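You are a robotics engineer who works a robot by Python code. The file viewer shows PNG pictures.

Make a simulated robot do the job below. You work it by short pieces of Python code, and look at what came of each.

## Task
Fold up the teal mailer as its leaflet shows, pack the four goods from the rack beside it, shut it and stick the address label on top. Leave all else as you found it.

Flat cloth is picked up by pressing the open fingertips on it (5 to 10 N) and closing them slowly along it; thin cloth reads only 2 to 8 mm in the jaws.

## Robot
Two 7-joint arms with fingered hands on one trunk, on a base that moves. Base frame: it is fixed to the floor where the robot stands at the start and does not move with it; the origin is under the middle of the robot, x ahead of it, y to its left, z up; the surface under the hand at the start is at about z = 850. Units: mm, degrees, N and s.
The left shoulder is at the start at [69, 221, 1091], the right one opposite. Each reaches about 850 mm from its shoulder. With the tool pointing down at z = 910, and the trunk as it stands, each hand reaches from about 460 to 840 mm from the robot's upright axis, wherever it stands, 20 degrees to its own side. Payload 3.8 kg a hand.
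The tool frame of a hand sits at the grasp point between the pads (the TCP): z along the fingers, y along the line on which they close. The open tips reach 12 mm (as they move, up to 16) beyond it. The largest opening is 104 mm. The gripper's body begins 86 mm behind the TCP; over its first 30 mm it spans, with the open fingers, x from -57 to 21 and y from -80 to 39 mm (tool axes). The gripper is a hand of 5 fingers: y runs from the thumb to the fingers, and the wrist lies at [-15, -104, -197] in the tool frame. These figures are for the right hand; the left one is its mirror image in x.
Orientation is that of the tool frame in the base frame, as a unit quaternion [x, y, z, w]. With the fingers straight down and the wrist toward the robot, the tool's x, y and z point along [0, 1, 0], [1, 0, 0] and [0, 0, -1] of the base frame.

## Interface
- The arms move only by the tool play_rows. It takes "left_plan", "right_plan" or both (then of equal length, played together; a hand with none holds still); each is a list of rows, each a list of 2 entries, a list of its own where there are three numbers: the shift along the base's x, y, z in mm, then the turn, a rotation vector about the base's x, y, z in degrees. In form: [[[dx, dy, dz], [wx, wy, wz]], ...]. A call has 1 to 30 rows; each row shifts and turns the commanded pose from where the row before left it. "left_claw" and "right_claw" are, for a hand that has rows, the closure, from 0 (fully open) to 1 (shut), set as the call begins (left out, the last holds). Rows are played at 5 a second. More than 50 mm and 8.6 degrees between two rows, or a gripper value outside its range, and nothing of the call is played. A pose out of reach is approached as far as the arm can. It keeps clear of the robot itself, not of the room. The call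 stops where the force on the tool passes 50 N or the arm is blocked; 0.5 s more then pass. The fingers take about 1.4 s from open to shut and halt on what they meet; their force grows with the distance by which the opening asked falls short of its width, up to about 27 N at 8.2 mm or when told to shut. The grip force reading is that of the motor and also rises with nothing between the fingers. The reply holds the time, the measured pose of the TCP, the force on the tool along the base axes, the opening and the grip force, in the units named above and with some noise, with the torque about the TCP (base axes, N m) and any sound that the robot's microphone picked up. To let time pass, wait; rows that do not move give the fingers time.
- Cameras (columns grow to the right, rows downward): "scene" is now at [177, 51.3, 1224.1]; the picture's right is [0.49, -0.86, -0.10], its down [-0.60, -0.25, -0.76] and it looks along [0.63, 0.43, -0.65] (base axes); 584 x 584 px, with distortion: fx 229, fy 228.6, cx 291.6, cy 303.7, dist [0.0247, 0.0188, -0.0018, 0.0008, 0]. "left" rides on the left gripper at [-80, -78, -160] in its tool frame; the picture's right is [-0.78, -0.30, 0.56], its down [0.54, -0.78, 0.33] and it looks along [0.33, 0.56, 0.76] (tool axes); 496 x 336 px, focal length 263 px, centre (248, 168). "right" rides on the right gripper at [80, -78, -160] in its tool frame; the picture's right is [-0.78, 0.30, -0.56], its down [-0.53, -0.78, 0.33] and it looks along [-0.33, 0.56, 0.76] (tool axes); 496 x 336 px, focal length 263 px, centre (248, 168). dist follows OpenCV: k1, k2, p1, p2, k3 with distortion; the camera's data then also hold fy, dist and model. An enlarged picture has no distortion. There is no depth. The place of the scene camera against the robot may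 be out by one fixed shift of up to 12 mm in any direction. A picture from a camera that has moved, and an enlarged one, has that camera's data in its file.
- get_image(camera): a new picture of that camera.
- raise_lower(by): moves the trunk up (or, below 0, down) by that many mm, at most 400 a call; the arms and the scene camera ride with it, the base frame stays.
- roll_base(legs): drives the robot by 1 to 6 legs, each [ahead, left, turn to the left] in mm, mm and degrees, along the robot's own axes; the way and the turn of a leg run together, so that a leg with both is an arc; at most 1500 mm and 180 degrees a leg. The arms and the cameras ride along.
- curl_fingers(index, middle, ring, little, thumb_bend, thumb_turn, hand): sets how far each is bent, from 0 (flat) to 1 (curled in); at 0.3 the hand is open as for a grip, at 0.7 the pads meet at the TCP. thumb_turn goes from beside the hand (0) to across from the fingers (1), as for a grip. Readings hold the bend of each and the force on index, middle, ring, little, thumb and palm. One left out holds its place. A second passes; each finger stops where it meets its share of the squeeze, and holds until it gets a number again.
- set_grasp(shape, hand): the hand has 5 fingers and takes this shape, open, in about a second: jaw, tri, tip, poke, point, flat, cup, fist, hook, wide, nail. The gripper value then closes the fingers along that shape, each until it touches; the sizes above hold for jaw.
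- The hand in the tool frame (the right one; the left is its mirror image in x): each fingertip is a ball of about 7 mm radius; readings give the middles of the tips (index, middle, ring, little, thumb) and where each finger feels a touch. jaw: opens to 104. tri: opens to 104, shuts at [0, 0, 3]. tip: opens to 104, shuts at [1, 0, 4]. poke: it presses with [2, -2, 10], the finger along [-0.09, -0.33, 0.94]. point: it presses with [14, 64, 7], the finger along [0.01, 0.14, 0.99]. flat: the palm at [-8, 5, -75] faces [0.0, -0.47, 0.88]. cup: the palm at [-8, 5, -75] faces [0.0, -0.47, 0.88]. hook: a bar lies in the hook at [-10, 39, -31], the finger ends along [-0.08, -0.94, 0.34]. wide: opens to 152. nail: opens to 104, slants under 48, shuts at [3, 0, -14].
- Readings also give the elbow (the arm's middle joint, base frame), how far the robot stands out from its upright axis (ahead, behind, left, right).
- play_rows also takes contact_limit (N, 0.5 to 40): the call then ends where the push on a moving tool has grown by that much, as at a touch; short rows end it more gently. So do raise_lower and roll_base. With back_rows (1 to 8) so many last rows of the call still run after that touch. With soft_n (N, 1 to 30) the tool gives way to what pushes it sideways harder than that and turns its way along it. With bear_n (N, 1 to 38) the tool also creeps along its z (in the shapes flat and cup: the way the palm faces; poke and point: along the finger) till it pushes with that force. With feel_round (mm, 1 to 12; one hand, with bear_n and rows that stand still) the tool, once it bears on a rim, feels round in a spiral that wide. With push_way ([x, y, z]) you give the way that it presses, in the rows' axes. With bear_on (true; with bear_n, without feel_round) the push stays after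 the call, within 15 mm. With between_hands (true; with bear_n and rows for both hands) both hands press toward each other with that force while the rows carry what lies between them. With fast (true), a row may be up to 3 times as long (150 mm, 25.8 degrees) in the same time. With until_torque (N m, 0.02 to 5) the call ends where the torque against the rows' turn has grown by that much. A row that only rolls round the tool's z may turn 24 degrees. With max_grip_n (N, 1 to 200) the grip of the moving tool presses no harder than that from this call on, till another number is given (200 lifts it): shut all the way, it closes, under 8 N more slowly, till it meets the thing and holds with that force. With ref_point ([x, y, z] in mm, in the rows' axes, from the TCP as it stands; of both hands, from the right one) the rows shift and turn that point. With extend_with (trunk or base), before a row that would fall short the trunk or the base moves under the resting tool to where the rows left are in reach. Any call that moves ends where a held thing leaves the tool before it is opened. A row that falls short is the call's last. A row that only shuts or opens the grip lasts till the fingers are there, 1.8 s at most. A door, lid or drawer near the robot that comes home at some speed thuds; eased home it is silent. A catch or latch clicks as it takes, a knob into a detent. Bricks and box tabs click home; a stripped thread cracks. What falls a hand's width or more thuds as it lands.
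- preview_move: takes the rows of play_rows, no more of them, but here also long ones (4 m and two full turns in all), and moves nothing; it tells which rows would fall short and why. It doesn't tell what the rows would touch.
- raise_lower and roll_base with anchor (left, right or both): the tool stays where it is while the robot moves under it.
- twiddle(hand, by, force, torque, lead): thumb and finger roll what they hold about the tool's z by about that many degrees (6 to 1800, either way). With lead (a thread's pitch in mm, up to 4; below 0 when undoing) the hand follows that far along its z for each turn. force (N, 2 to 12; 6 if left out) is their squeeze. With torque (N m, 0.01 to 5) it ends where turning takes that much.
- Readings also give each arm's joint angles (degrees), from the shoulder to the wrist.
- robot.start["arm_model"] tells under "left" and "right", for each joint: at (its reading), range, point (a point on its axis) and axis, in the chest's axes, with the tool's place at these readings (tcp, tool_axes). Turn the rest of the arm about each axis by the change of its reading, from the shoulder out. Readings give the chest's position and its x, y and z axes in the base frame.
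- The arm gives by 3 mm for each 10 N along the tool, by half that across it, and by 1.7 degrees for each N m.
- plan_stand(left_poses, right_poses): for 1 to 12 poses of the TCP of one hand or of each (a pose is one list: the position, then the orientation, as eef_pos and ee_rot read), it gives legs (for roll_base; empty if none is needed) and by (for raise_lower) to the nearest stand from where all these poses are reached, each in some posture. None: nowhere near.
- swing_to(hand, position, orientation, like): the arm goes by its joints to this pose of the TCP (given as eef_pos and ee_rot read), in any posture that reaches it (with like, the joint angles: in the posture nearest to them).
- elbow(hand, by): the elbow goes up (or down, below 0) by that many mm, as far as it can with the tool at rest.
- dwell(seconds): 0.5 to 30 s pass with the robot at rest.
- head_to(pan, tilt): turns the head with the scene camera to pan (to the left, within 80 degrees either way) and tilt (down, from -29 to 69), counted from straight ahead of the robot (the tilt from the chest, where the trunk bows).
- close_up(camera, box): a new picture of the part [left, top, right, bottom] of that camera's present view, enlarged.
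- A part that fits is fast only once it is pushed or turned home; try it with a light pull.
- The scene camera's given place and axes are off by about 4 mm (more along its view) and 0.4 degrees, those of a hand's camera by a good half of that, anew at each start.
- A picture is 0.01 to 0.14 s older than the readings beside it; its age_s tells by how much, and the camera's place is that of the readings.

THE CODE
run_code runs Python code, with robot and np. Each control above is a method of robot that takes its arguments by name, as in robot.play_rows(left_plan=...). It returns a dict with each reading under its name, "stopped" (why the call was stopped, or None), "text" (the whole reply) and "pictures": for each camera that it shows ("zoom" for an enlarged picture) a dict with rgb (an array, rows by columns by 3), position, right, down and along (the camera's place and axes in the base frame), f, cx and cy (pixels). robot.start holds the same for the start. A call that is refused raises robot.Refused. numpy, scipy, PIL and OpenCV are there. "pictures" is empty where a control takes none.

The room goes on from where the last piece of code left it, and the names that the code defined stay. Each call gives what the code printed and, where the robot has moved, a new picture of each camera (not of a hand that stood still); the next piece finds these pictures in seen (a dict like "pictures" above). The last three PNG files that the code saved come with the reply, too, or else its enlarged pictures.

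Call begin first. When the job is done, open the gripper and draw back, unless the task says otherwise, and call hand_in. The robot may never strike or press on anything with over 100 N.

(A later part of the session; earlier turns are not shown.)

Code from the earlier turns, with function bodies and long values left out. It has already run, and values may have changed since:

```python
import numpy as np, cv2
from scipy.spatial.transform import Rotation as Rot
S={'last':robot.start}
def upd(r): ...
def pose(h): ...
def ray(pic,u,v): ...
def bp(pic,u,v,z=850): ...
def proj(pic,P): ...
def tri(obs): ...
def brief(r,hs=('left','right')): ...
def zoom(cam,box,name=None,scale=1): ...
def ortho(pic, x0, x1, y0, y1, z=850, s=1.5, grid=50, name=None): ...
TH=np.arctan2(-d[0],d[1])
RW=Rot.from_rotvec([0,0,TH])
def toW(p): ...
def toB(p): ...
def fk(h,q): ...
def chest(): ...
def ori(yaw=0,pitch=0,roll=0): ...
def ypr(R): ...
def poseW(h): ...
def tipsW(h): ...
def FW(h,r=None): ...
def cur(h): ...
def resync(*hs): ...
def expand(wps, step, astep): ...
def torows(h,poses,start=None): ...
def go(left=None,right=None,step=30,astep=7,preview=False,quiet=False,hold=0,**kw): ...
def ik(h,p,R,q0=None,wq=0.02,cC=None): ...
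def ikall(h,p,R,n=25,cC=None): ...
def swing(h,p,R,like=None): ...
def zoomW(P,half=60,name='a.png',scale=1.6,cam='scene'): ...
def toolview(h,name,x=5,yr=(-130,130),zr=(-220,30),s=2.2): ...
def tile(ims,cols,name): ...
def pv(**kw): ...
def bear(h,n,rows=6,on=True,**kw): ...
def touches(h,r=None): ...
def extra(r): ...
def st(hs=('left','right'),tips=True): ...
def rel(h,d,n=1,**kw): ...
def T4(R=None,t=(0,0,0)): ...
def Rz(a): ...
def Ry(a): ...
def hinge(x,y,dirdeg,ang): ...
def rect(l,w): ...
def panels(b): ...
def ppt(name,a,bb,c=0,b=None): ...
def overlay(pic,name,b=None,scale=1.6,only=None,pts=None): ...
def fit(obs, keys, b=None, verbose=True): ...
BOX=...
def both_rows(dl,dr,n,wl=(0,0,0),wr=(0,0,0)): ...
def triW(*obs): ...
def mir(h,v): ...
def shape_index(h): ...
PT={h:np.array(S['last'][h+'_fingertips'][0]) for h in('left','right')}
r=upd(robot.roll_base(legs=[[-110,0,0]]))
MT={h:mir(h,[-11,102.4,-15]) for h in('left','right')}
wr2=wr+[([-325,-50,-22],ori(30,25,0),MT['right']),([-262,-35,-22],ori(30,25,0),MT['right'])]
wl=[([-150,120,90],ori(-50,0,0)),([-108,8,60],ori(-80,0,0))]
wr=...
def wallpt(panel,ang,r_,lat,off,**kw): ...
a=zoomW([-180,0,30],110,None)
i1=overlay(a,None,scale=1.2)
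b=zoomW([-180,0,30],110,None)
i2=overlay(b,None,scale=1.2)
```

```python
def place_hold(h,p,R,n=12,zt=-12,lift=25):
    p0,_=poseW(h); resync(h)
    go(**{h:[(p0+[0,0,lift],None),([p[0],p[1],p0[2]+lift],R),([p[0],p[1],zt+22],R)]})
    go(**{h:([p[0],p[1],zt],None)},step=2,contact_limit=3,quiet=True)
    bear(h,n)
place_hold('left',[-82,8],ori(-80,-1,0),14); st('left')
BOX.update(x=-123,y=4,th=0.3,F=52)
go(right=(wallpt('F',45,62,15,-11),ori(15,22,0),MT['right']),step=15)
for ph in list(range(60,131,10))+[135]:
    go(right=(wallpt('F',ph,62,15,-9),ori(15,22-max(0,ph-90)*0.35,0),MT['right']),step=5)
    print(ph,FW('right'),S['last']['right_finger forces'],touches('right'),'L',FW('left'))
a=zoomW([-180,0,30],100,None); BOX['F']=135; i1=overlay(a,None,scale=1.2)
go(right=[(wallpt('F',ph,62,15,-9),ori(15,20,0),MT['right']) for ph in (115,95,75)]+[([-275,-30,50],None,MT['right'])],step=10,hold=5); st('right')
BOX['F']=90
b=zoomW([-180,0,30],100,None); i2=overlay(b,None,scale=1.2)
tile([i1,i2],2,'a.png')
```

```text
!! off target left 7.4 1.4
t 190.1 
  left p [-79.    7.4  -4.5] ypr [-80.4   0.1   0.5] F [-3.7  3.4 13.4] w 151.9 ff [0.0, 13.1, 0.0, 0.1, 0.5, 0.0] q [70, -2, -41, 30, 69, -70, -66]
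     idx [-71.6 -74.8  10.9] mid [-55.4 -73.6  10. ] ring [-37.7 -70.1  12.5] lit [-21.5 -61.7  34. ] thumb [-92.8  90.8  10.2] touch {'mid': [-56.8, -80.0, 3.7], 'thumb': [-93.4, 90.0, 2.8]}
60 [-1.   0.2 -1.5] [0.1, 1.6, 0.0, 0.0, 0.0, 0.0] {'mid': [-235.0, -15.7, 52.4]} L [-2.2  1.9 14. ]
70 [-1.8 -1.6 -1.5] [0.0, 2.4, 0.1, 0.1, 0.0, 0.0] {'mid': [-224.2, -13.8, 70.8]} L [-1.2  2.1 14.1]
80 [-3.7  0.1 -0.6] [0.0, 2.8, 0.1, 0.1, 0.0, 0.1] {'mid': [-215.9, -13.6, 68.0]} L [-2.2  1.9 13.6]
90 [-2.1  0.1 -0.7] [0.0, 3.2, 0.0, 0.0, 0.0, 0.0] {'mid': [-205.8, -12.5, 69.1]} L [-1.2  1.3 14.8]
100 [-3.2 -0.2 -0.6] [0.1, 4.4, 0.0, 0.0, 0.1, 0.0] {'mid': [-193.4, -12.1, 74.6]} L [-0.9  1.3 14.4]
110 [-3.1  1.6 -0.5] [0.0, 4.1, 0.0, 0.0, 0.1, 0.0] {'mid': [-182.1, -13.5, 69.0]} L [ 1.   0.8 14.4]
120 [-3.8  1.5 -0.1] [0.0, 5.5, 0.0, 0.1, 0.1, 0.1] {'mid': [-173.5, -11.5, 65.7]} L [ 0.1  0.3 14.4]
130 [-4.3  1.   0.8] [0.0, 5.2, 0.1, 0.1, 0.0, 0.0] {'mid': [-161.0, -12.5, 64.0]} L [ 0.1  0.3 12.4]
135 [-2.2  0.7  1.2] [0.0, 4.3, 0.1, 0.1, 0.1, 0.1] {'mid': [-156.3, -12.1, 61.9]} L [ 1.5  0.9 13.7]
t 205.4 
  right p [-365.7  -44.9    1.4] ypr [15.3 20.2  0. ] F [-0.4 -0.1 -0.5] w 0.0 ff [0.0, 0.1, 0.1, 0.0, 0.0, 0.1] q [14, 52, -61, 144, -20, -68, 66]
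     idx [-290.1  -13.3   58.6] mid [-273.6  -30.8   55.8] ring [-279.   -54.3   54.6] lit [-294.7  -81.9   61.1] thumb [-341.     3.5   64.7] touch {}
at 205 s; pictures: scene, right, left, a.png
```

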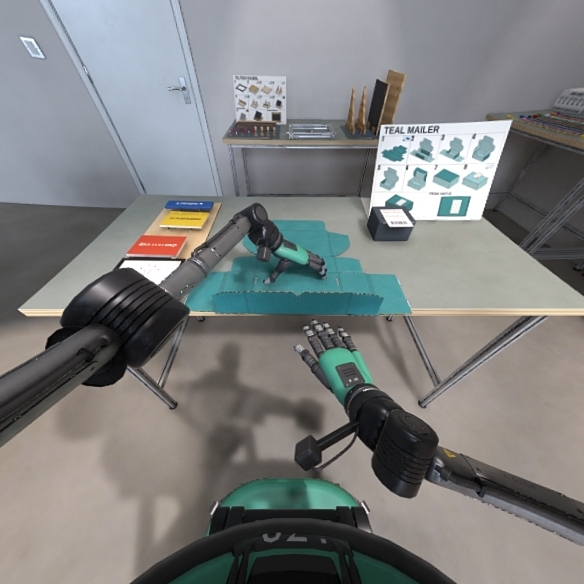

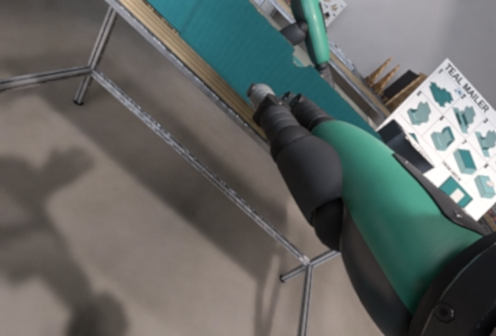

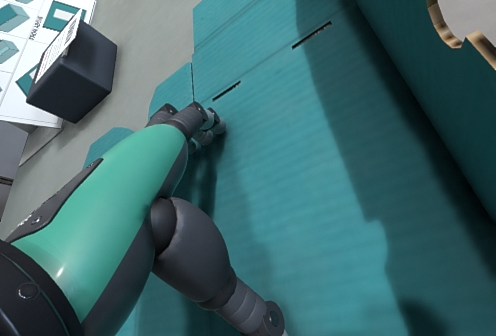

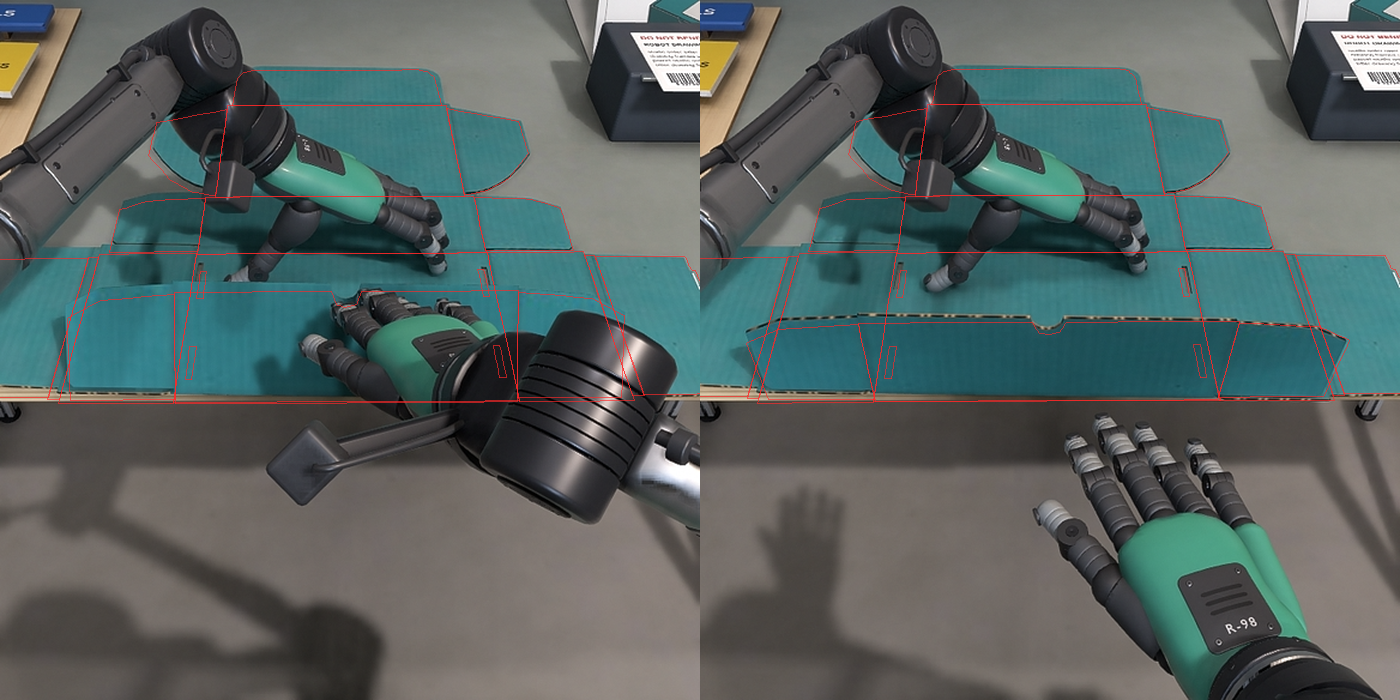

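```python
def standC(x,y,hd,dz=0):
    # dz: trunk height relative to the start
    ahead=31-0.345*dz; tilt=11.9-0.069*dz
    R=(RW*Rot.from_euler('z',hd,degrees=True))
    return toB([x,y,249+dz])+R.apply([ahead,0,0]), (R*Rot.from_euler('y',tilt,degrees=True)).as_matrix()
def flat_ori(yaw,slope,roll=0):
    # flat hand: fingers slope down by slope; roll about the finger axis (right-handed)
    R=ori(yaw,28-slope,0); ax=R.apply([0,0.88,0.47]); ax/=np.linalg.norm(ax)
    return Rot.from_rotvec(ax*np.radians(roll))*R
def chk(h,pt,R,ref=None,cC=None,q0=None):
    p=np.array(pt,float)-(R.apply(ref) if ref is not None else 0)
    q,e,pts=ik(h,p,R,q0 if q0 is not None else [60,35,-50,90,60,-60,0],cC=cC)
    return '%s e=%.0f elbow %s wrist %s'%(np.round(q).astype(int).tolist(),e,pts[3].round(),pts[5].round())
for stand in [(-570,40,-12,40),(-590,80,-18,30)]:
    cC=standC(*stand); print(stand)
    print(' R see-saw',chk('right',[-220,0,10],ori(88,0,0),PT['right'],cC))
    print(' R hold',chk('right',[-140,0,-5],ori(85,0,0),None,cC))
    print(' L under',chk('left',[55,85,12],flat_ori(-88,10),MT['left'],cC))
    for ph,ro in[(20,10),(50,35),(100,50)]:
        print(' L',ph,chk('left',[-78+135*np.cos(np.radians(ph))+10,45,135*np.sin(np.radians(ph))],flat_ori(-90,0,ro),MT['left'],cC))
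print(flat_ori(-90,0,50).apply([1,0,0]))
```

```text
(-570, 40, -12, 40)
 R see-saw [54, 41, -55, 118, 84, -77, -37] e=0 elbow [-421. -395.  129.] wrist [-197. -167.  208.]
 R hold [60, 25, -60, 100, 78, -75, -36] e=0 elbow [-362. -332.  121.] wrist [-134. -105.  192.]
 L under [46, 40, -22, 66, 99, -81, -78] e=0 elbow [-275.  388.  115.] wrist [ 50. 338. 121.]
 L 20 [45, 34, -17, 66, 100, -78, -88] e=0 elbow [-274.  361.   97.] wrist [ 52. 313. 110.]
 L 50 [30, 37, -6, 91, 98, -68, -97] e=0 elbow [-323.  393.   76.] wrist [-14. 313. 158.]
 L 100 [30, 88, -39, 122, 161, -23, -142] e=0 elbow [-377.  522.  263.] wrist [-137.  313.  177.]
(-590, 80, -18, 30)
 R see-saw [58, 35, -53, 109, 87, -82, -45] e=0 elbow [-455. -351.  118.] wrist [-197. -167.  208.]
 R hold [64, 19, -58, 91, 81, -80, -44] e=0 elbow [-396. -290.  117.] wrist [-134. -105.  192.]
 L under [43, 44, -19, 70, 99, -78, -74] e=0 elbow [-270.  414.  106.] wrist [ 50. 338. 121.]
 L 20 [42, 37, -13, 70, 100, -75, -85] e=0 elbow [-268.  386.   86.] wrist [ 52. 313. 110.]
 L 50 [28, 39, -2, 94, 96, -66, -93] e=0 elbow [-313.  415.   66.] wrist [-14. 313. 158.]
 L 100 [114, 92, -121, 124, 161, -18, -139] e=0 elbow [-357.  544.  261.] wrist [-137.  313.  178.]
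[ 0.6 -0.   0.8]
at 205 s; pictures: none, as the robot has not moved
```

```python
def robW():
    x,y,hd=S['last']['robot x, y, heading']; p=toW([x,y,850]); return p[0],p[1],hd-np.degrees(TH)
def drive(x,y,hd):
    x0,y0,h0=robW(); d=Rot.from_euler('z',-h0,degrees=True).apply([x-x0,y-y0,0]); legs=[]
    if np.hypot(d[0],d[1])>2: legs.append([float(d[0]),float(d[1]),0])
    if abs(hd-h0)>0.5: legs.append([0,0,float(hd-h0)])
    r=upd(robot.roll_base(legs=legs)); resync(); extra(r); print('robot',np.round(robW(),1)); return r
def trunk(by):
    r=upd(robot.raise_lower(by=by)); resync(); extra(r); print('chest',toW(r['chest position'])); return r
resync()
wl=[([-82,8,60],None),([-130,150,190],ori(-60,0,0)),([-240,260,200],ori(-40,10,0))]
wr=[([-345,-100,40],ori(25,20,0)),([-300,-160,170],ori(50,5,0)),([-280,-140,190],ori(70,0,0))]
if pv(left=wl,right=wr):
    go(left=wl,right=wr)
    upd(robot.set_grasp(shape='point',hand='right')); upd(robot.set_grasp(shape='flat',hand='left'))
    drive(-590,70,-15); trunk(-45); upd(robot.head_to(pan=8,tilt=38)); st()
    a=zoomW([-120,0,30],130,None); overlay(a,'a.png',scale=1.8)
```

```text
PV 11 rows: right hand would fall short: row 1, 2, 3, 4, 5, 6, 7 (row 1: joint 4 at its end (1 is at the shoulder); short by 30.0 mm and 4.0 degrees; another posture of the arm reaches the last pose; with extend_with the robot looks for a place from which the rows are in reach)
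at 205 s; pictures: scene
```

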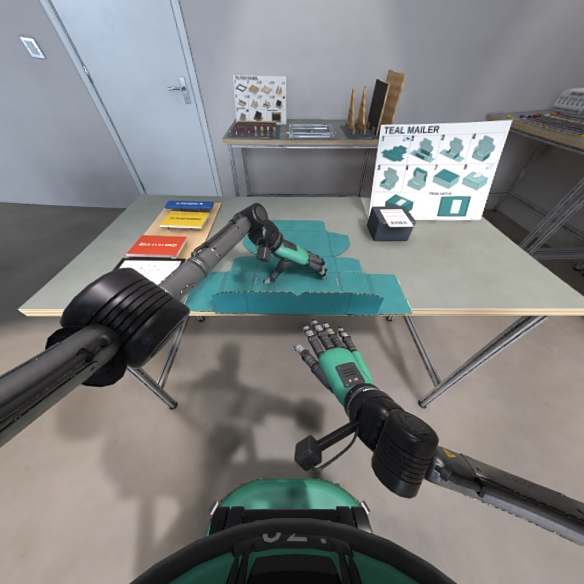

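```python
wr=[([-262,-40,75],ori(50,10,0),MT['right']),([-250,-40,170],ori(70,5,0),MT['right']),([-270,-140,170],ori(75,0,0))]
wl=[([-82,8,60],None),([-130,150,190],ori(-60,0,0)),([-240,260,190],ori(-50,10,0))]
if pv(left=wl,right=wr):
    go(left=wl,right=wr)
    upd(robot.set_grasp(shape='point',hand='right')); upd(robot.set_grasp(shape='flat',hand='left'))
    drive(-590,70,-15); trunk(-45); upd(robot.head_to(pan=8,tilt=38)); st()
    a=zoomW([-120,0,30],130,None); overlay(a,'a.png',scale=1.8)
```

```text
PV 14 rows: right hand would fall short: row 1, 2, 3 (row 1: joint 4 at its end (1 is at the shoulder); short by 12.0 mm and 5.0 degrees; another posture of the arm reaches the last pose; with extend_with the robot looks for a place from which the rows are in reach)
at 205 s; pictures: scene
```

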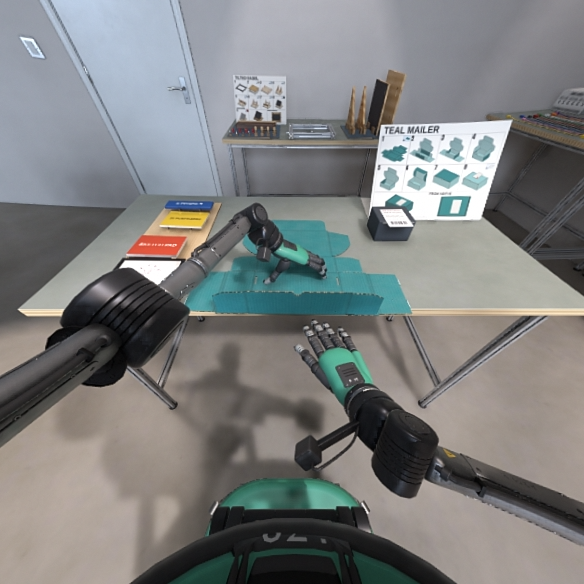

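```python
wr=[([-245,-30,45],ori(15,30,0),MT['right']),([-245,-40,50],ori(55,25,0),MT['right']),([-250,-40,170],ori(70,5,0),MT['right']),([-270,-140,170],ori(75,0,0))]
wl=[None,([-82,8,60],None),([-130,150,190],ori(-60,0,0)),([-240,260,190],ori(-50,10,0))]
if pv(left=wl,right=wr):
    go(left=wl,right=wr)
    upd(robot.set_grasp(shape='point',hand='right')); upd(robot.set_grasp(shape='flat',hand='left'))
    drive(-590,70,-15); trunk(-45); upd(robot.head_to(pan=8,tilt=38)); st()
    a=zoomW([-120,0,30],130,None); overlay(a,'a.png',scale=1.8)
```

```text
PV 16 rows: every row is in reach
  !! off target left 8.0 2.3
robot [-591.8   69.8  -15.3]
chest [-574.8   66.9  289.7]
t 218.3 
  left p [-76.1 180.6 137.2] ypr [-65.5   7.4  -0.7] F [-0.5 -0.  -0.1] w 96.0 ff [0.1, 0.0, 0.1, 0.0, 0.1, 0.0] q [30, 60, -2, 119, 88, -79, -17]
     idx [-47.7  91.6 173.3] mid [-23.5  91.8 169.4] ring [ -6.3 109.5 174. ] lit [  2.8 141.6 180.8] thumb [-91.1 118.2 191.2] touch {}
  right p [-207.2 -198.5  125.1] ypr [59.4  0.1  0.2] F [ 0.6 -0.2  0.2] w 96.1 ff [0.0, 0.1, 0.0, 0.0, 0.0, 0.1] q [53, 54, -29, 117, 92, -86, -26]
     idx [-187.  -136.7  125.9] mid [-202.  -209.7  183.2] ring [-190.6 -219.1  186.9] lit [-180.3 -225.6  191.4] thumb [-206.1 -163.9  152.2] touch {}
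at 218 s; pictures: scene, right, left, a.png
```

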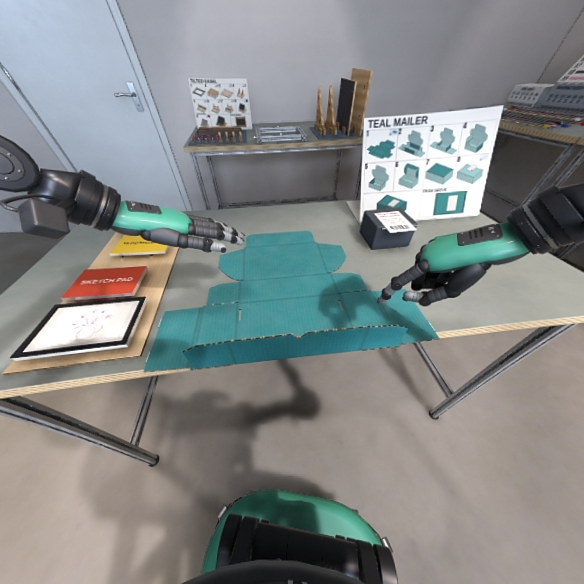

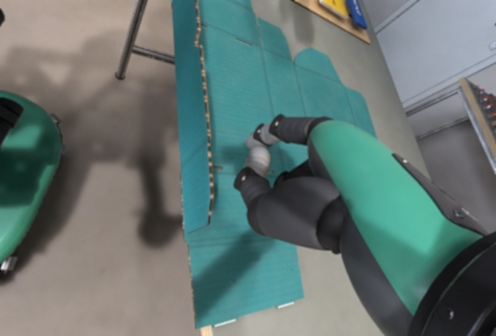

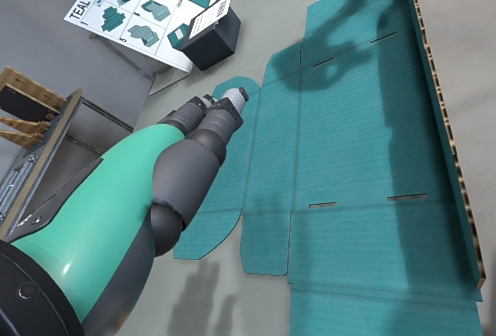

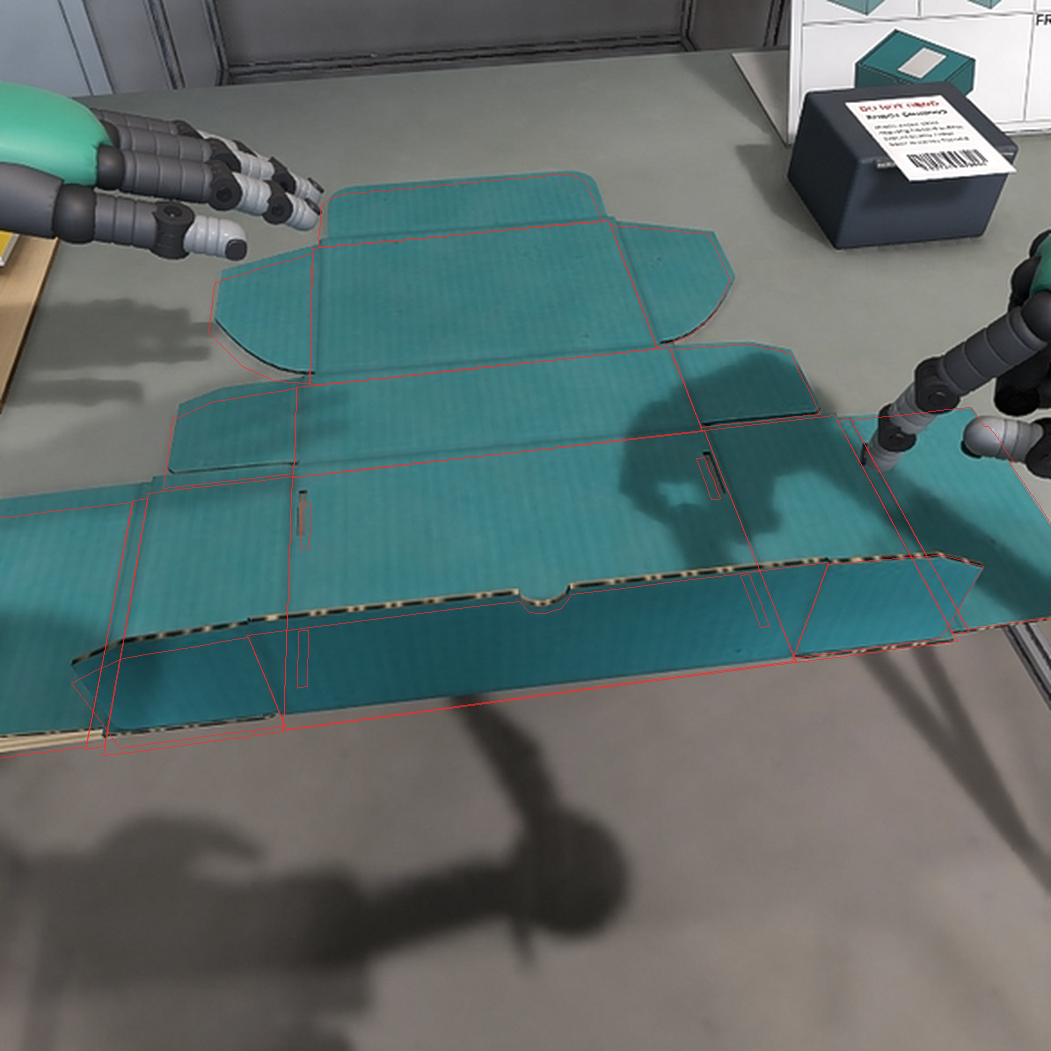

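```python
BOX=fit([(a,1.8,[('base',82,125,1.5,295,466),('base',82,-125,1.5,704,426),('base',-82,125,0,277,715),('base',-82,-125,0,796,656),('F',80.5,-124,0,248,621),('F',80.5,124,0,826,559),('lid',159,115.5,1.5,319,238),('lid',159,-115.5,1.5,616,216)])],['x','y','th','F'])
w=[([-60,330,190],ori(-10,10,0)),([-10,520,170],ori(5,10,0))]
if pv(left=w):
    go(left=w)
    a=zoomW([40,430,20],100,'a.png',1.8)
    pl=robot.get_image(camera='left')['pictures']['left']; print(proj(pl,toB([[-90,430,20],[380,430,20]])))
    b=zoom('left',[130,0,496,248],'b.png',2.2)
```

```text
{'x': -116.3, 'y': 3.4, 'th': -0.7, 'F': 89.5} res px [ 1.  0.  2. -0.  6.  0. -6.  0. -2.  1. -1. -1.  2.  3. -1.  1.]
PV 12 rows: every row is in reach
[[475.2 324.1]
 [307.4  47. ]]
at 222 s; pictures: scene, left, a.png, b.png
```

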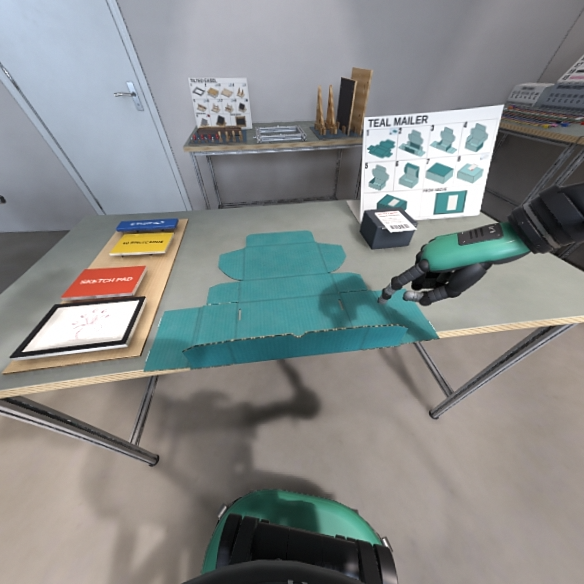

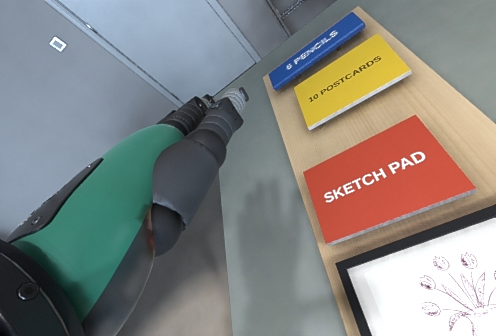

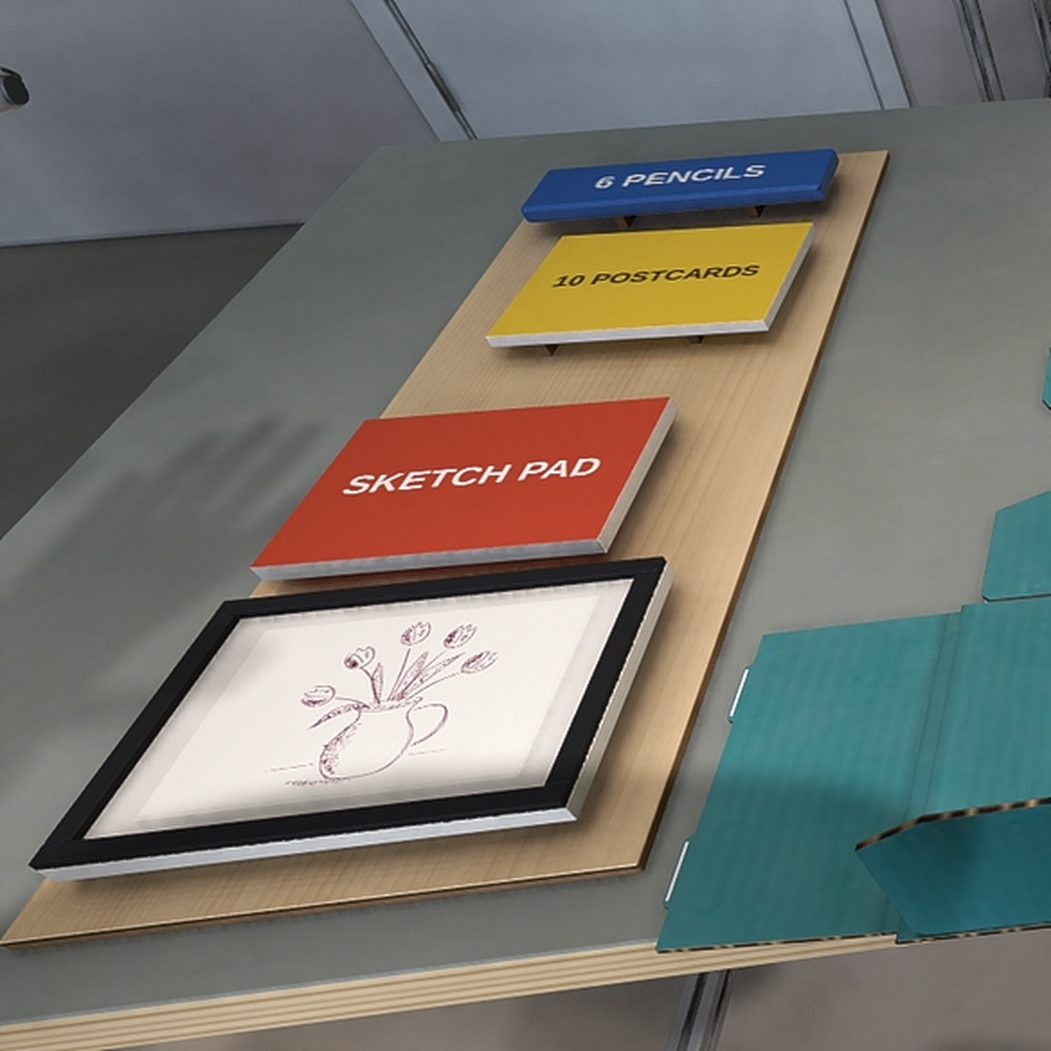

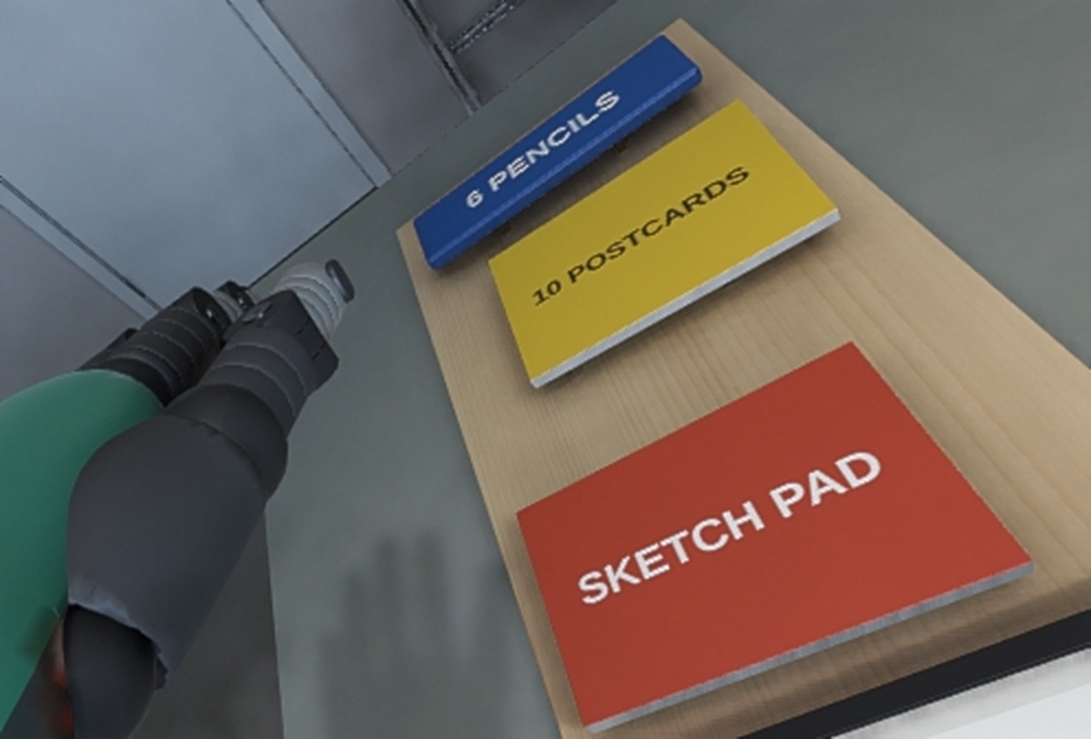

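```python
G={}
for n,ua,ub in [('pad_BR',(668,397),(851,341)),('pad_FR',(597,538),(1031,559)),('pad_BL',(365,420),(516,513)),('pad_FL',(250,567),(586,726)),('pc_BR',(812,222),(740,99)),('pc_FR',(767,318),(838,208)),('pc_FL',(485,337),(531,379)),('pc_BL',(562,236),(488,259)),('pen_BR',(834,149),(662,35)),('pen_FL',(521,208),(427,258)),('rack_BR',(888,151),(682,19))]:
    G[n],res=triW((a,1.8,*ua),(b,2.2,*ub)); print(n,G[n],res)
zf=G['pad_FR'][2]
for n,u in [('fr_BR',(665,557)),('fr_FR',(565,806)),('fr_FL',(28,864)),('fr_BL',(222,602))]:
    print(n,toW(bp(a,u[0]/1.8,u[1]/1.8,850+zf)))
PT={h:mir(h,[14,63,0]) for h in('left','right')}
wr=[([-165,4,150],ori(85,0,0),PT['right']),([-165,4,16],ori(88,0,0),PT['right'])]
if pv(right=wr):
    go(right=wr); st('right')
    go(right=([-158-82+1.5+7.5,4,16],None,PT['right']),step=5,contact_limit=5); st('right')
    go(right=([-215,4,16],None,PT['right']),step=5)
    a=zoomW([-150,0,30],140,None); BOX.update(x=-158); overlay(a,'a.png',scale=1.8)
```

```text
pad_BR [109.5 368.5  31.9] [3.3 3.3]
pad_FR [  6.2 370.3  32.2] [3.3 3.3]
pad_BL [110.  513.1  35.2] [3.5 3.5]
pad_FL [  5.9 513.6  37.6] [2.7 2.7]
pc_BR [282.4 334.3  28.3] [3.3 3.3]
pc_FR [180.5 338.   27.3] [4.1 4.1]
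pc_FL [182.7 485.1  31.3] [2.9 2.9]
pc_BL [289.2 481.5  30. ] [2.8 2.8]
pen_BR [374.3 338.6  30.1] [2.9 2.9]
pen_FL [322.4 515.3  33.3] [2.7 2.7]
rack_BR [412.1 317.8   8.2] [2.7 2.7]
fr_BR [ -7.3 335.1  32.2]
fr_FR [-139.   332.9   32.2]
fr_FL [-136.7  518.8   32.2]
fr_BL [ -6.6 520.   32.2]
PV 7 rows: every row is in reach
t 224.5 
  right p [-152.9  -60.5   16. ] ypr [88.1 -0.1  0.2] F [-0.8  0.1  0.3] w 96.1 ff [0.0, 0.1, 0.1, 0.1, 0.0, 0.0] q [58, 27, -49, 96, 83, -86, -49]
     idx [-164.8    3.5   16.6] mid [-142.9  -67.6   74.2] ring [-128.5  -70.4   77.8] lit [-116.3  -71.2   82.4] thumb [-168.6  -29.5   43. ] touch {}
t 228.4 
  right p [-219.9  -59.6   15.7] ypr [88.1 -0.3  0. ] F [ 1.1  0.2 -0.3] w 96.1 ff [0.3, 0.0, 0.1, 0.1, 0.1, 0.0] q [51, 36, -48, 114, 83, -84, -43]
     idx [-231.7    4.3   16. ] mid [-210.1  -66.5   73.9] ring [-195.7  -69.3   77.6] lit [-183.5  -70.    82.2] thumb [-235.6  -28.5   42.5] touch {}
at 230 s; pictures: scene, right, a.png
```

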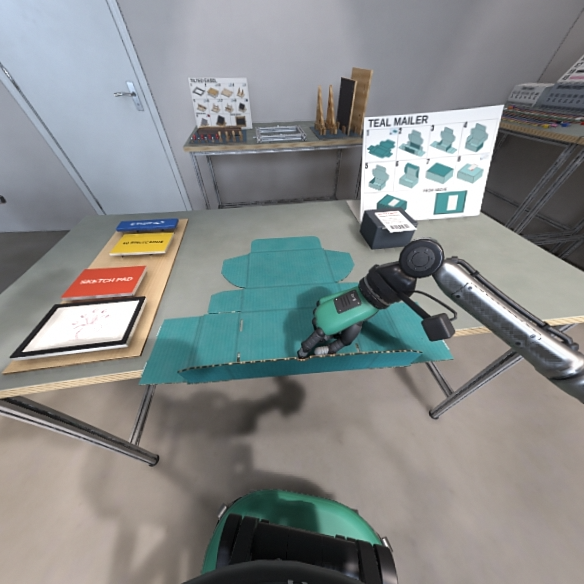

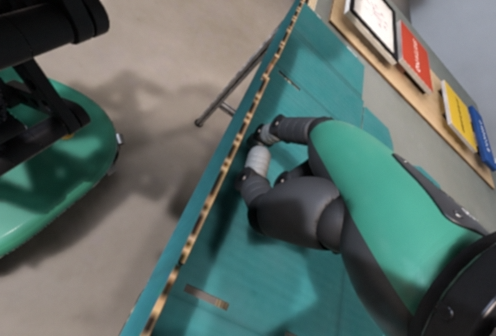

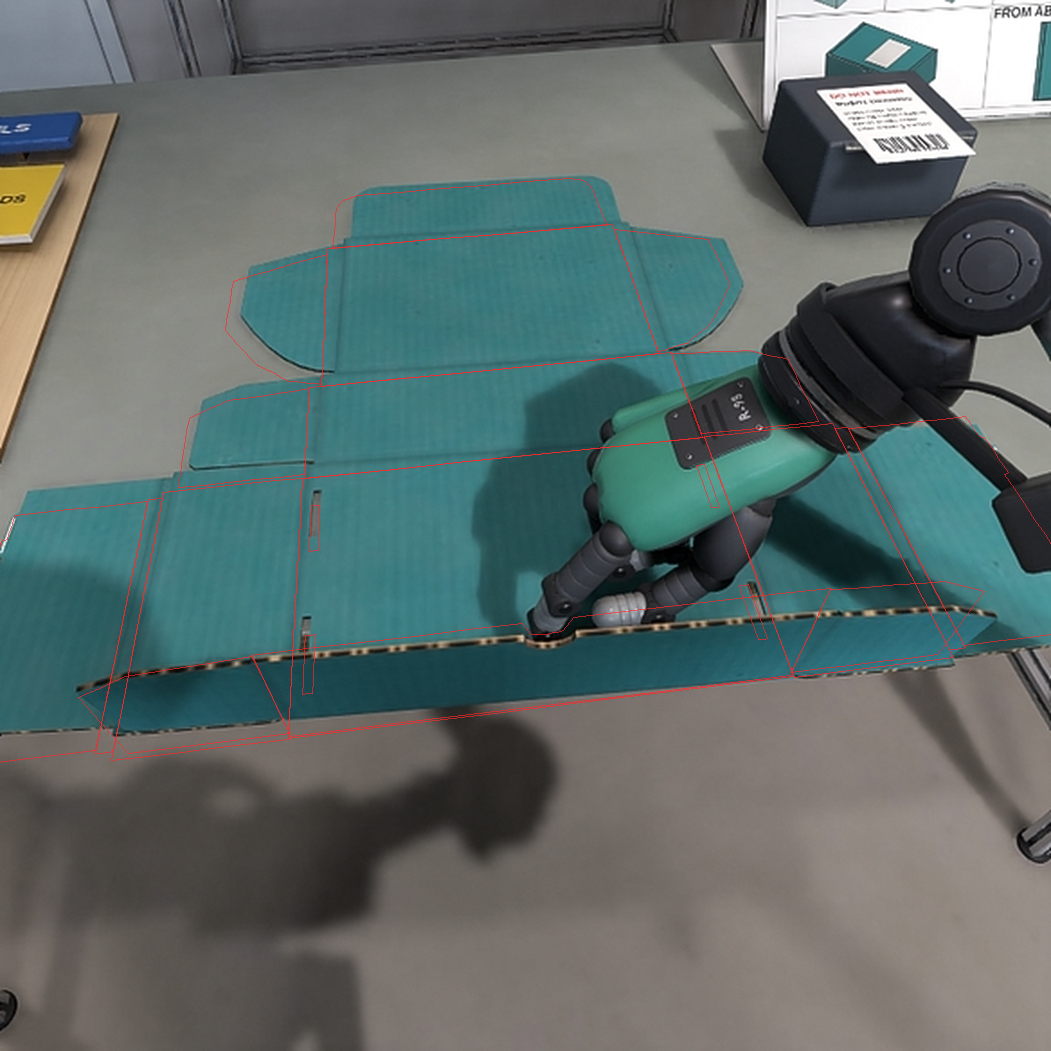

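```python
BOX=fit([(a,1.8,[('base',82,125,1.5,313,463),('base',-82,128,0,283,720),('base',-82,-128,0,794,677),('F',80.5,-124,0,253,657),('F',80.5,124,0,842,617),('lid',159,115.5,1.5,345,239),('lid',159,-115.5,1.5,629,223)])],['x','y','th','F'])
wl=[([-20,400,170],ori(-50,15,0)),([60,235,110],flat_ori(-88,10),MT['left']),([60,225,16],flat_ori(-88,10),MT['left'])]
if pv(left=wl):
    go(left=wl); st('left')
    go(right=([-216,4,4],None,PT['right']),step=2,contact_limit=1.5); st('right')
    for i in range(3):
        r=rel('right',[0.2,0,-3],2); print(tipsW('right')[0],FW('right'),r['right_finger forces'],touches('right'))
    a=zoomW([-60,60,30],140,None); overlay(a,'a.png',scale=1.8)
```

```text
{'x': -152.2, 'y': 0.5, 'th': -3.0, 'F': 81.3} res px [ 1.  2.  0. -1.  4. -1. -3.  4. -3. -4.  2.  1.  2. -1.]
PV 14 rows: every row is in reach
t 233.8 
  left p [ 46.  317.  -30.7] ypr [-88.1  18.    0.3] F [-0.3  0.8  0.1] w 96.0 ff [0.0, 0.0, 0.0, 0.1, 0.0, 0.0] q [50, 44, -9, 47, 94, -95, -92]
     idx [ 37.3 232.2  21.7] mid [ 59.9 222.6  20. ] ring [ 82.4 233.1  23.3] lit [103.  260.2  25.6] thumb [  7.  275.7  31. ] touch {}
   > stopped in row 7 (right hand): the force on the tool changed by as much as was asked; the commanded pose now lies on the row's line, as far along as the tool got
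t 235.6 STOP
  right p [-204.2  -58.2    9.3] ypr [88.  -0.1  0. ] F [-0.2 -0.5  1.3] w 0.2 ff [1.2, 0.0, 0.1, 0.0, 0.0, 0.0] q [52, 34, -48, 109, 83, -84, -45]
     idx [-215.9    5.7    9.9] mid [-194.5  -65.3   67.5] ring [-180.   -68.2   71.2] lit [-167.9  -69.    75.8] thumb [-219.9  -27.2   36.2] touch {'idx': [-216.6, 5.4, 3.1]}
[-216.6    4.2    7.2] [1.2 0.2 4. ] [4.0, 0.0, 0.0, 0.0, 0.0, 0.0] {'idx': [-216.1, 5.6, 2.4]}
[-218.2    3.3    4.7] [-0.6 -0.1  3.7] [4.0, 0.1, 0.0, 0.1, 0.0, 0.0] {'idx': [-216.5, 6.3, -0.8]}
[-215.8    3.7    1.6] [-0.6  0.5  3.5] [4.0, 0.1, 0.0, 0.0, 0.0, 0.1] {'idx': [-212.6, 7.2, -3.7]}
at 238 s; pictures: scene, right, left, a.png
```

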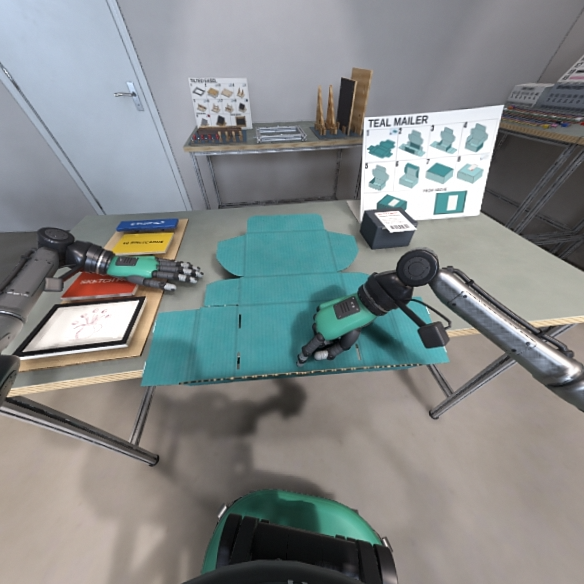

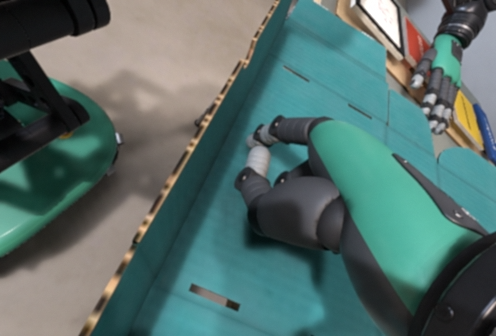

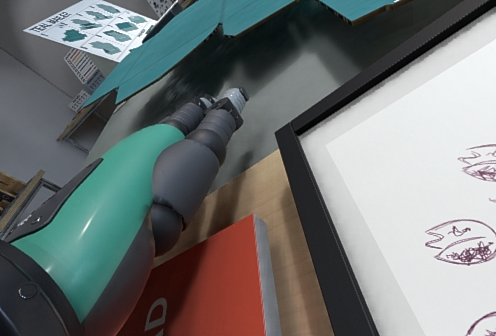

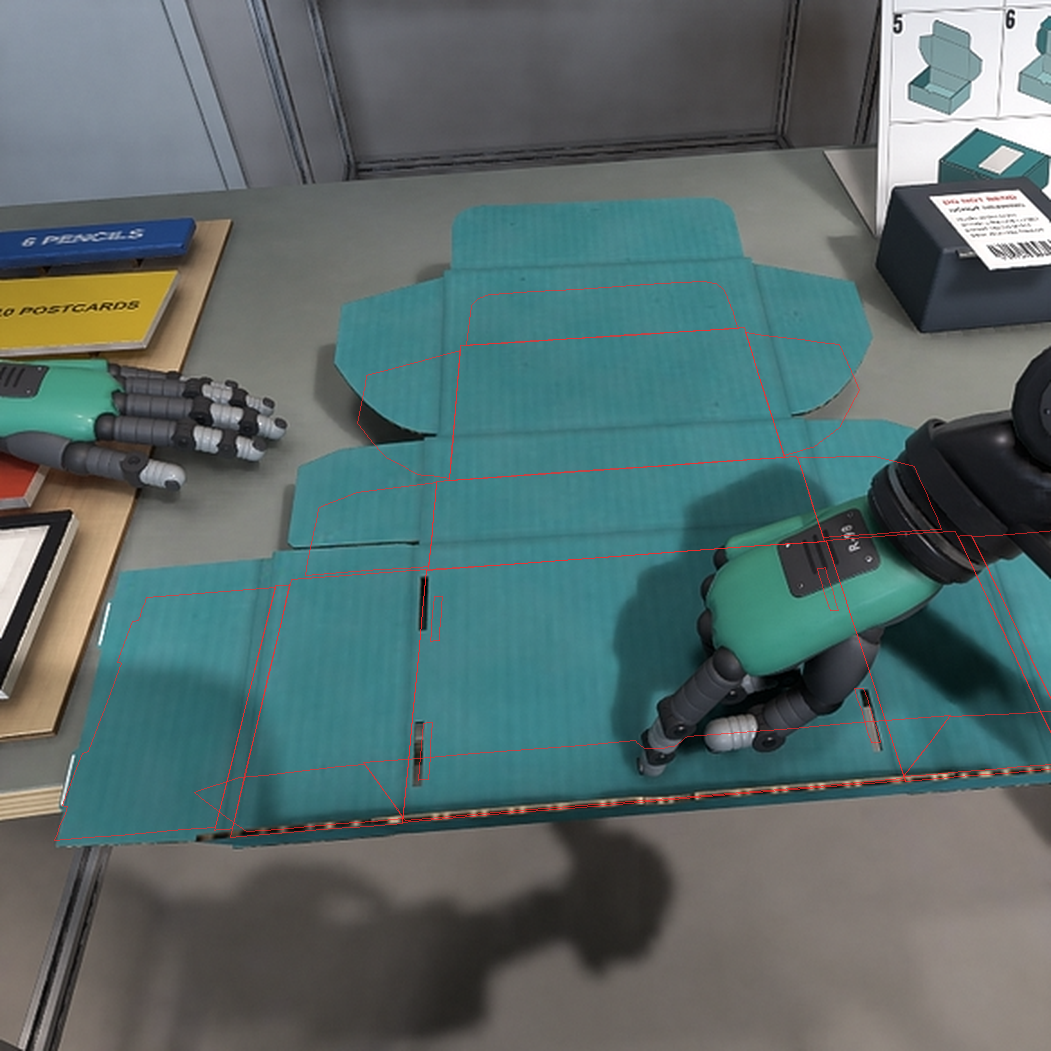

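```python
_panels0=panels
def panels(b):
    Pn=_panels0(b); z=b.get('z',0)
    if b.get('seesaw'): z=(b['x']+180)*np.tan(np.radians(b['tilt']))
    if z: Pn={k:(T4(None,(0,0,z))@M,poly) for k,(M,poly) in Pn.items()}
    return Pn
b1=dict(BOX); b1.update(seesaw=True,tilt=10)
b1=fit([(a,1.8,[('base',82,125,1.5,418,543),('L2',77,76.5,1.5,58,845),('L2',77,-76.5,1.5,120,571),('B',80.5,124,1.5,424,438),('lid',159,115.5,1.5,443,269),('lid',159,-115.5,1.5,750,257),('DL',71,-68,1.5,335,362),('DR',71,68,1.5,873,333),('DL',71,-127,1.5,343,305),('DR',71,127,1.5,857,282)])],['x','y','th','tilt','B','lid'],b=b1)
print(ppt('DL',71,-68,0,b1),ppt('DL',45,-27,0,b1),ppt('BL',77,-62,0,b1),ppt('lid',50,115,0,b1))
go(left=([52,150,17],flat_ori(-88,9),MT['left']),step=8,contact_limit=2); st('left')
go(left=([52,85,17],flat_ori(-88,7),MT['left']),step=8,contact_limit=2); st()
a=zoomW([-60,60,30],140,None); overlay(a,'a.png',b=b1,scale=1.8)
```

```text
{'x': -152.9, 'y': 4.5, 'th': -3.6, 'tilt': 14.2, 'B': -2.7, 'lid': -1.8} res px [-5.  1.  2. -1.  3. -0. -3. -1.  1.  3.  3. -2. -1.  4.  1.  1.  0.  1. -1. -4.]
[ 83.7 176.6  56. ] [ 41.7 153.2  49.1] [ -0.4 196.4  40.8] [ 61.5 106.4  53. ]
t 241.5 
  left p [ 37.9 242.9 -31.7] ypr [-88.   19.1   0. ] F [ 0.5  0.3 -0.3] w 96.0 ff [0.0, 0.1, 0.0, 0.0, 0.1, 0.1] q [43, 40, -9, 61, 93, -89, -82]
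     idx [ 29.4 159.   22.3] mid [ 52.  149.4  20.7] ring [ 74.5 160.   23.7] lit [ 95.1 187.1  25.5] thumb [ -0.8 202.8  30.9] touch {}
t 244.7 
  left p [ 39.4 174.  -34.5] ypr [-88.   21.1   0.2] F [0.4 0.5 0. ] w 96.0 ff [0.0, 0.2, 0.0, 0.0, 0.0, 0.0] q [43, 34, -11, 64, 91, -84, -78]
     idx [30.8 92.  22.3] mid [53.3 82.4 21.2] ring [75.9 93.1 23.9] lit [ 96.4 120.3  24.8] thumb [  0.4 136.   29.3] touch {}
  right p [-204.1  -60.2    0.3] ypr [88.2  0.2  0.1] F [-0.5  1.9  3.2] w 95.8 ff [3.2, 0.0, 0.1, 0.0, 0.0, 0.0] q [51, 34, -48, 109, 82, -83, -46]
     idx [-216.7    1.9    0.6] mid [-194.2  -67.6   58.5] ring [-179.8  -70.4   62.1] lit [-167.6  -71.2   66.7] thumb [-219.9  -29.3   27.5] touch {'idx': [-212.8, 7.4, -4.4]}
at 245 s; pictures: scene, right, left, a.png
```

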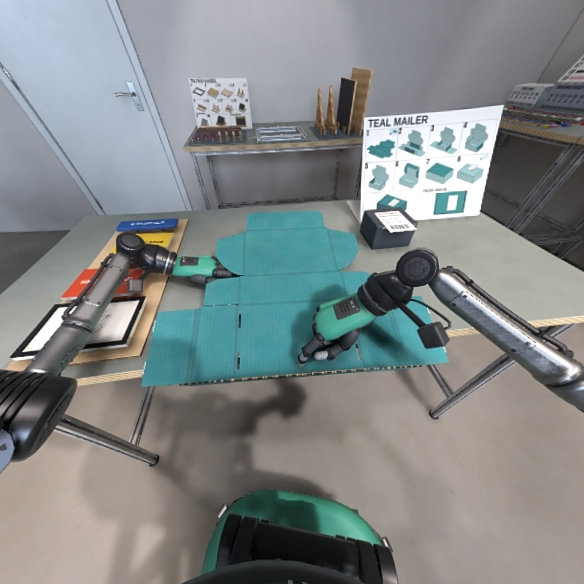

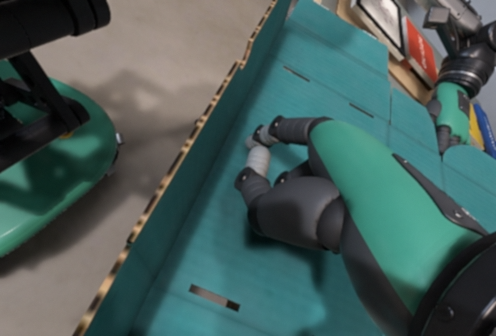

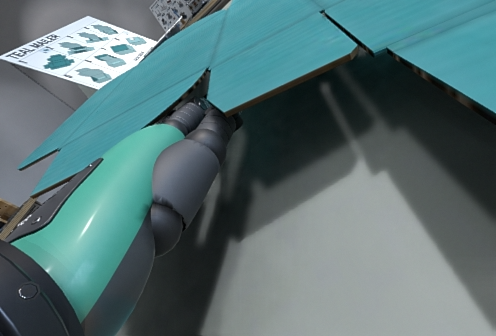

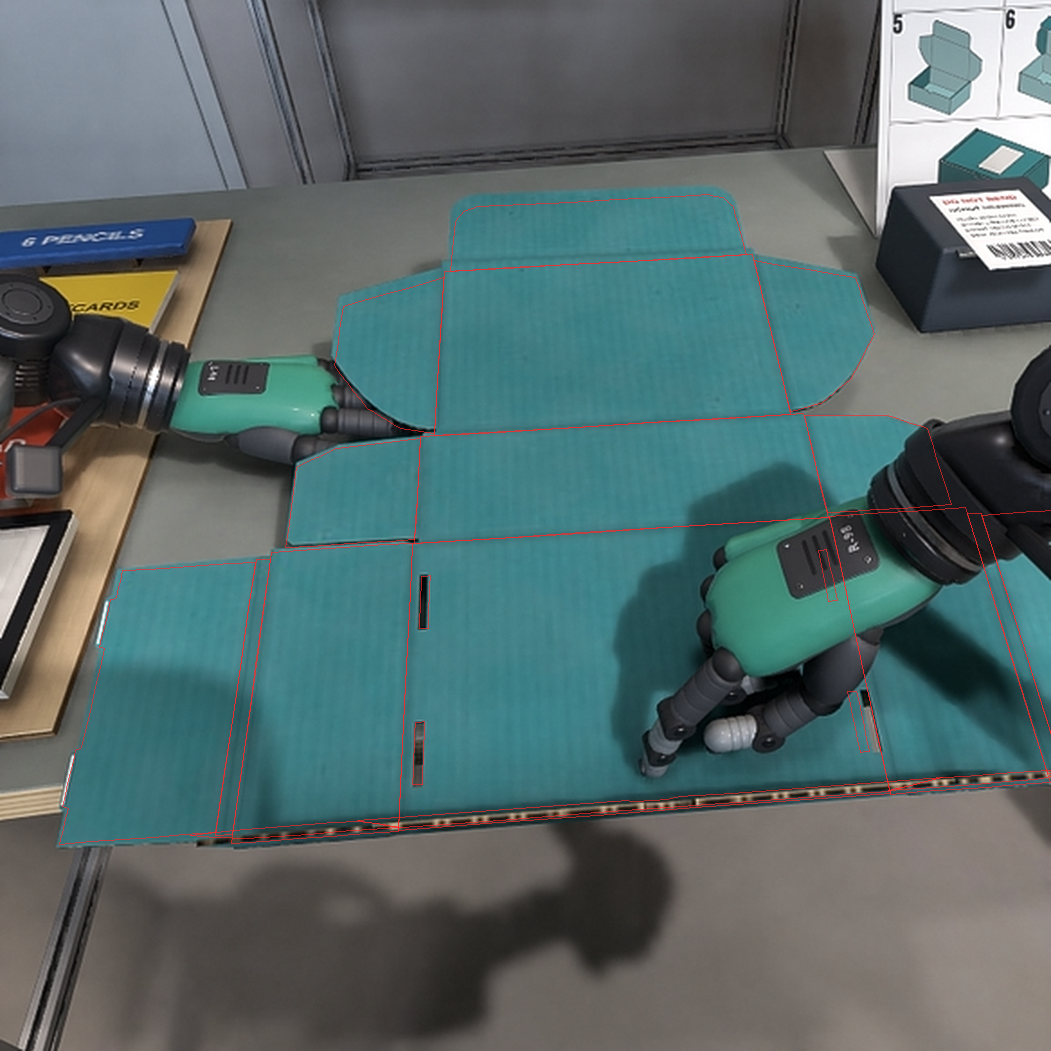

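```python
go(left=([58,55,42],flat_ori(-92,-1,8),MT['left']),step=6); st('left')
go(right=([-214,2,25],None,PT['right']),step=3); 
go(right=([-160,-10,130],ori(85,0,0),PT['right']))
upd(robot.set_grasp(shape='wide',hand='right'))
st()
a=zoomW([-60,60,30],140,None); b1.update(tilt=12); overlay(a,'a.png',b=b1,scale=1.8)
```

```text
t 246.5 
  left p [ 60.9 138.6 -24. ] ypr [-96.   28.8   9.2] F [ 0.1  0.4 -0.1] w 96.0 ff [0.0, 0.0, 0.1, 0.0, 0.0, 0.2] q [47, 29, -9, 57, 94, -84, -90]
     idx [38.3 66.3 41.4] mid [59.9 55.2 44.7] ring [82.7 64.8 49.1] lit [105.1  90.4  49.3] thumb [ 11.  112.6  38.1] touch {}
t 250.9 
  left p [ 60.  137.3 -23.1] ypr [-95.9  28.8   9. ] F [-0.7  0.2 -0.7] w 96.0 ff [0.0, 0.1, 0.1, 0.0, 0.0, 0.4] q [47, 29, -9, 57, 94, -84, -90]
     idx [37.5 65.  42.3] mid [59.1 53.9 45.6] ring [81.9 63.5 50. ] lit [104.3  89.1  50.2] thumb [ 10.2 111.4  39.1] touch {}
  right p [-153.4  -75.6  130. ] ypr [85.  -0.2  0.1] F [-0.5 -0.3 -0.3] w 126.9 ff [0.0, 0.0, 0.0, 0.0, 0.1, 0.0] q [68, 26, -43, 98, 90, -95, -39]
     idx [-151.9    6.5  143. ] mid [-135.4    2.   141.6] ring [-118.7   -4.3  139.8] lit [-102.5  -11.6  156.8] thumb [-161.2 -155.9  142.3] touch {}
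at 251 s; pictures: scene, right, left, a.png
```

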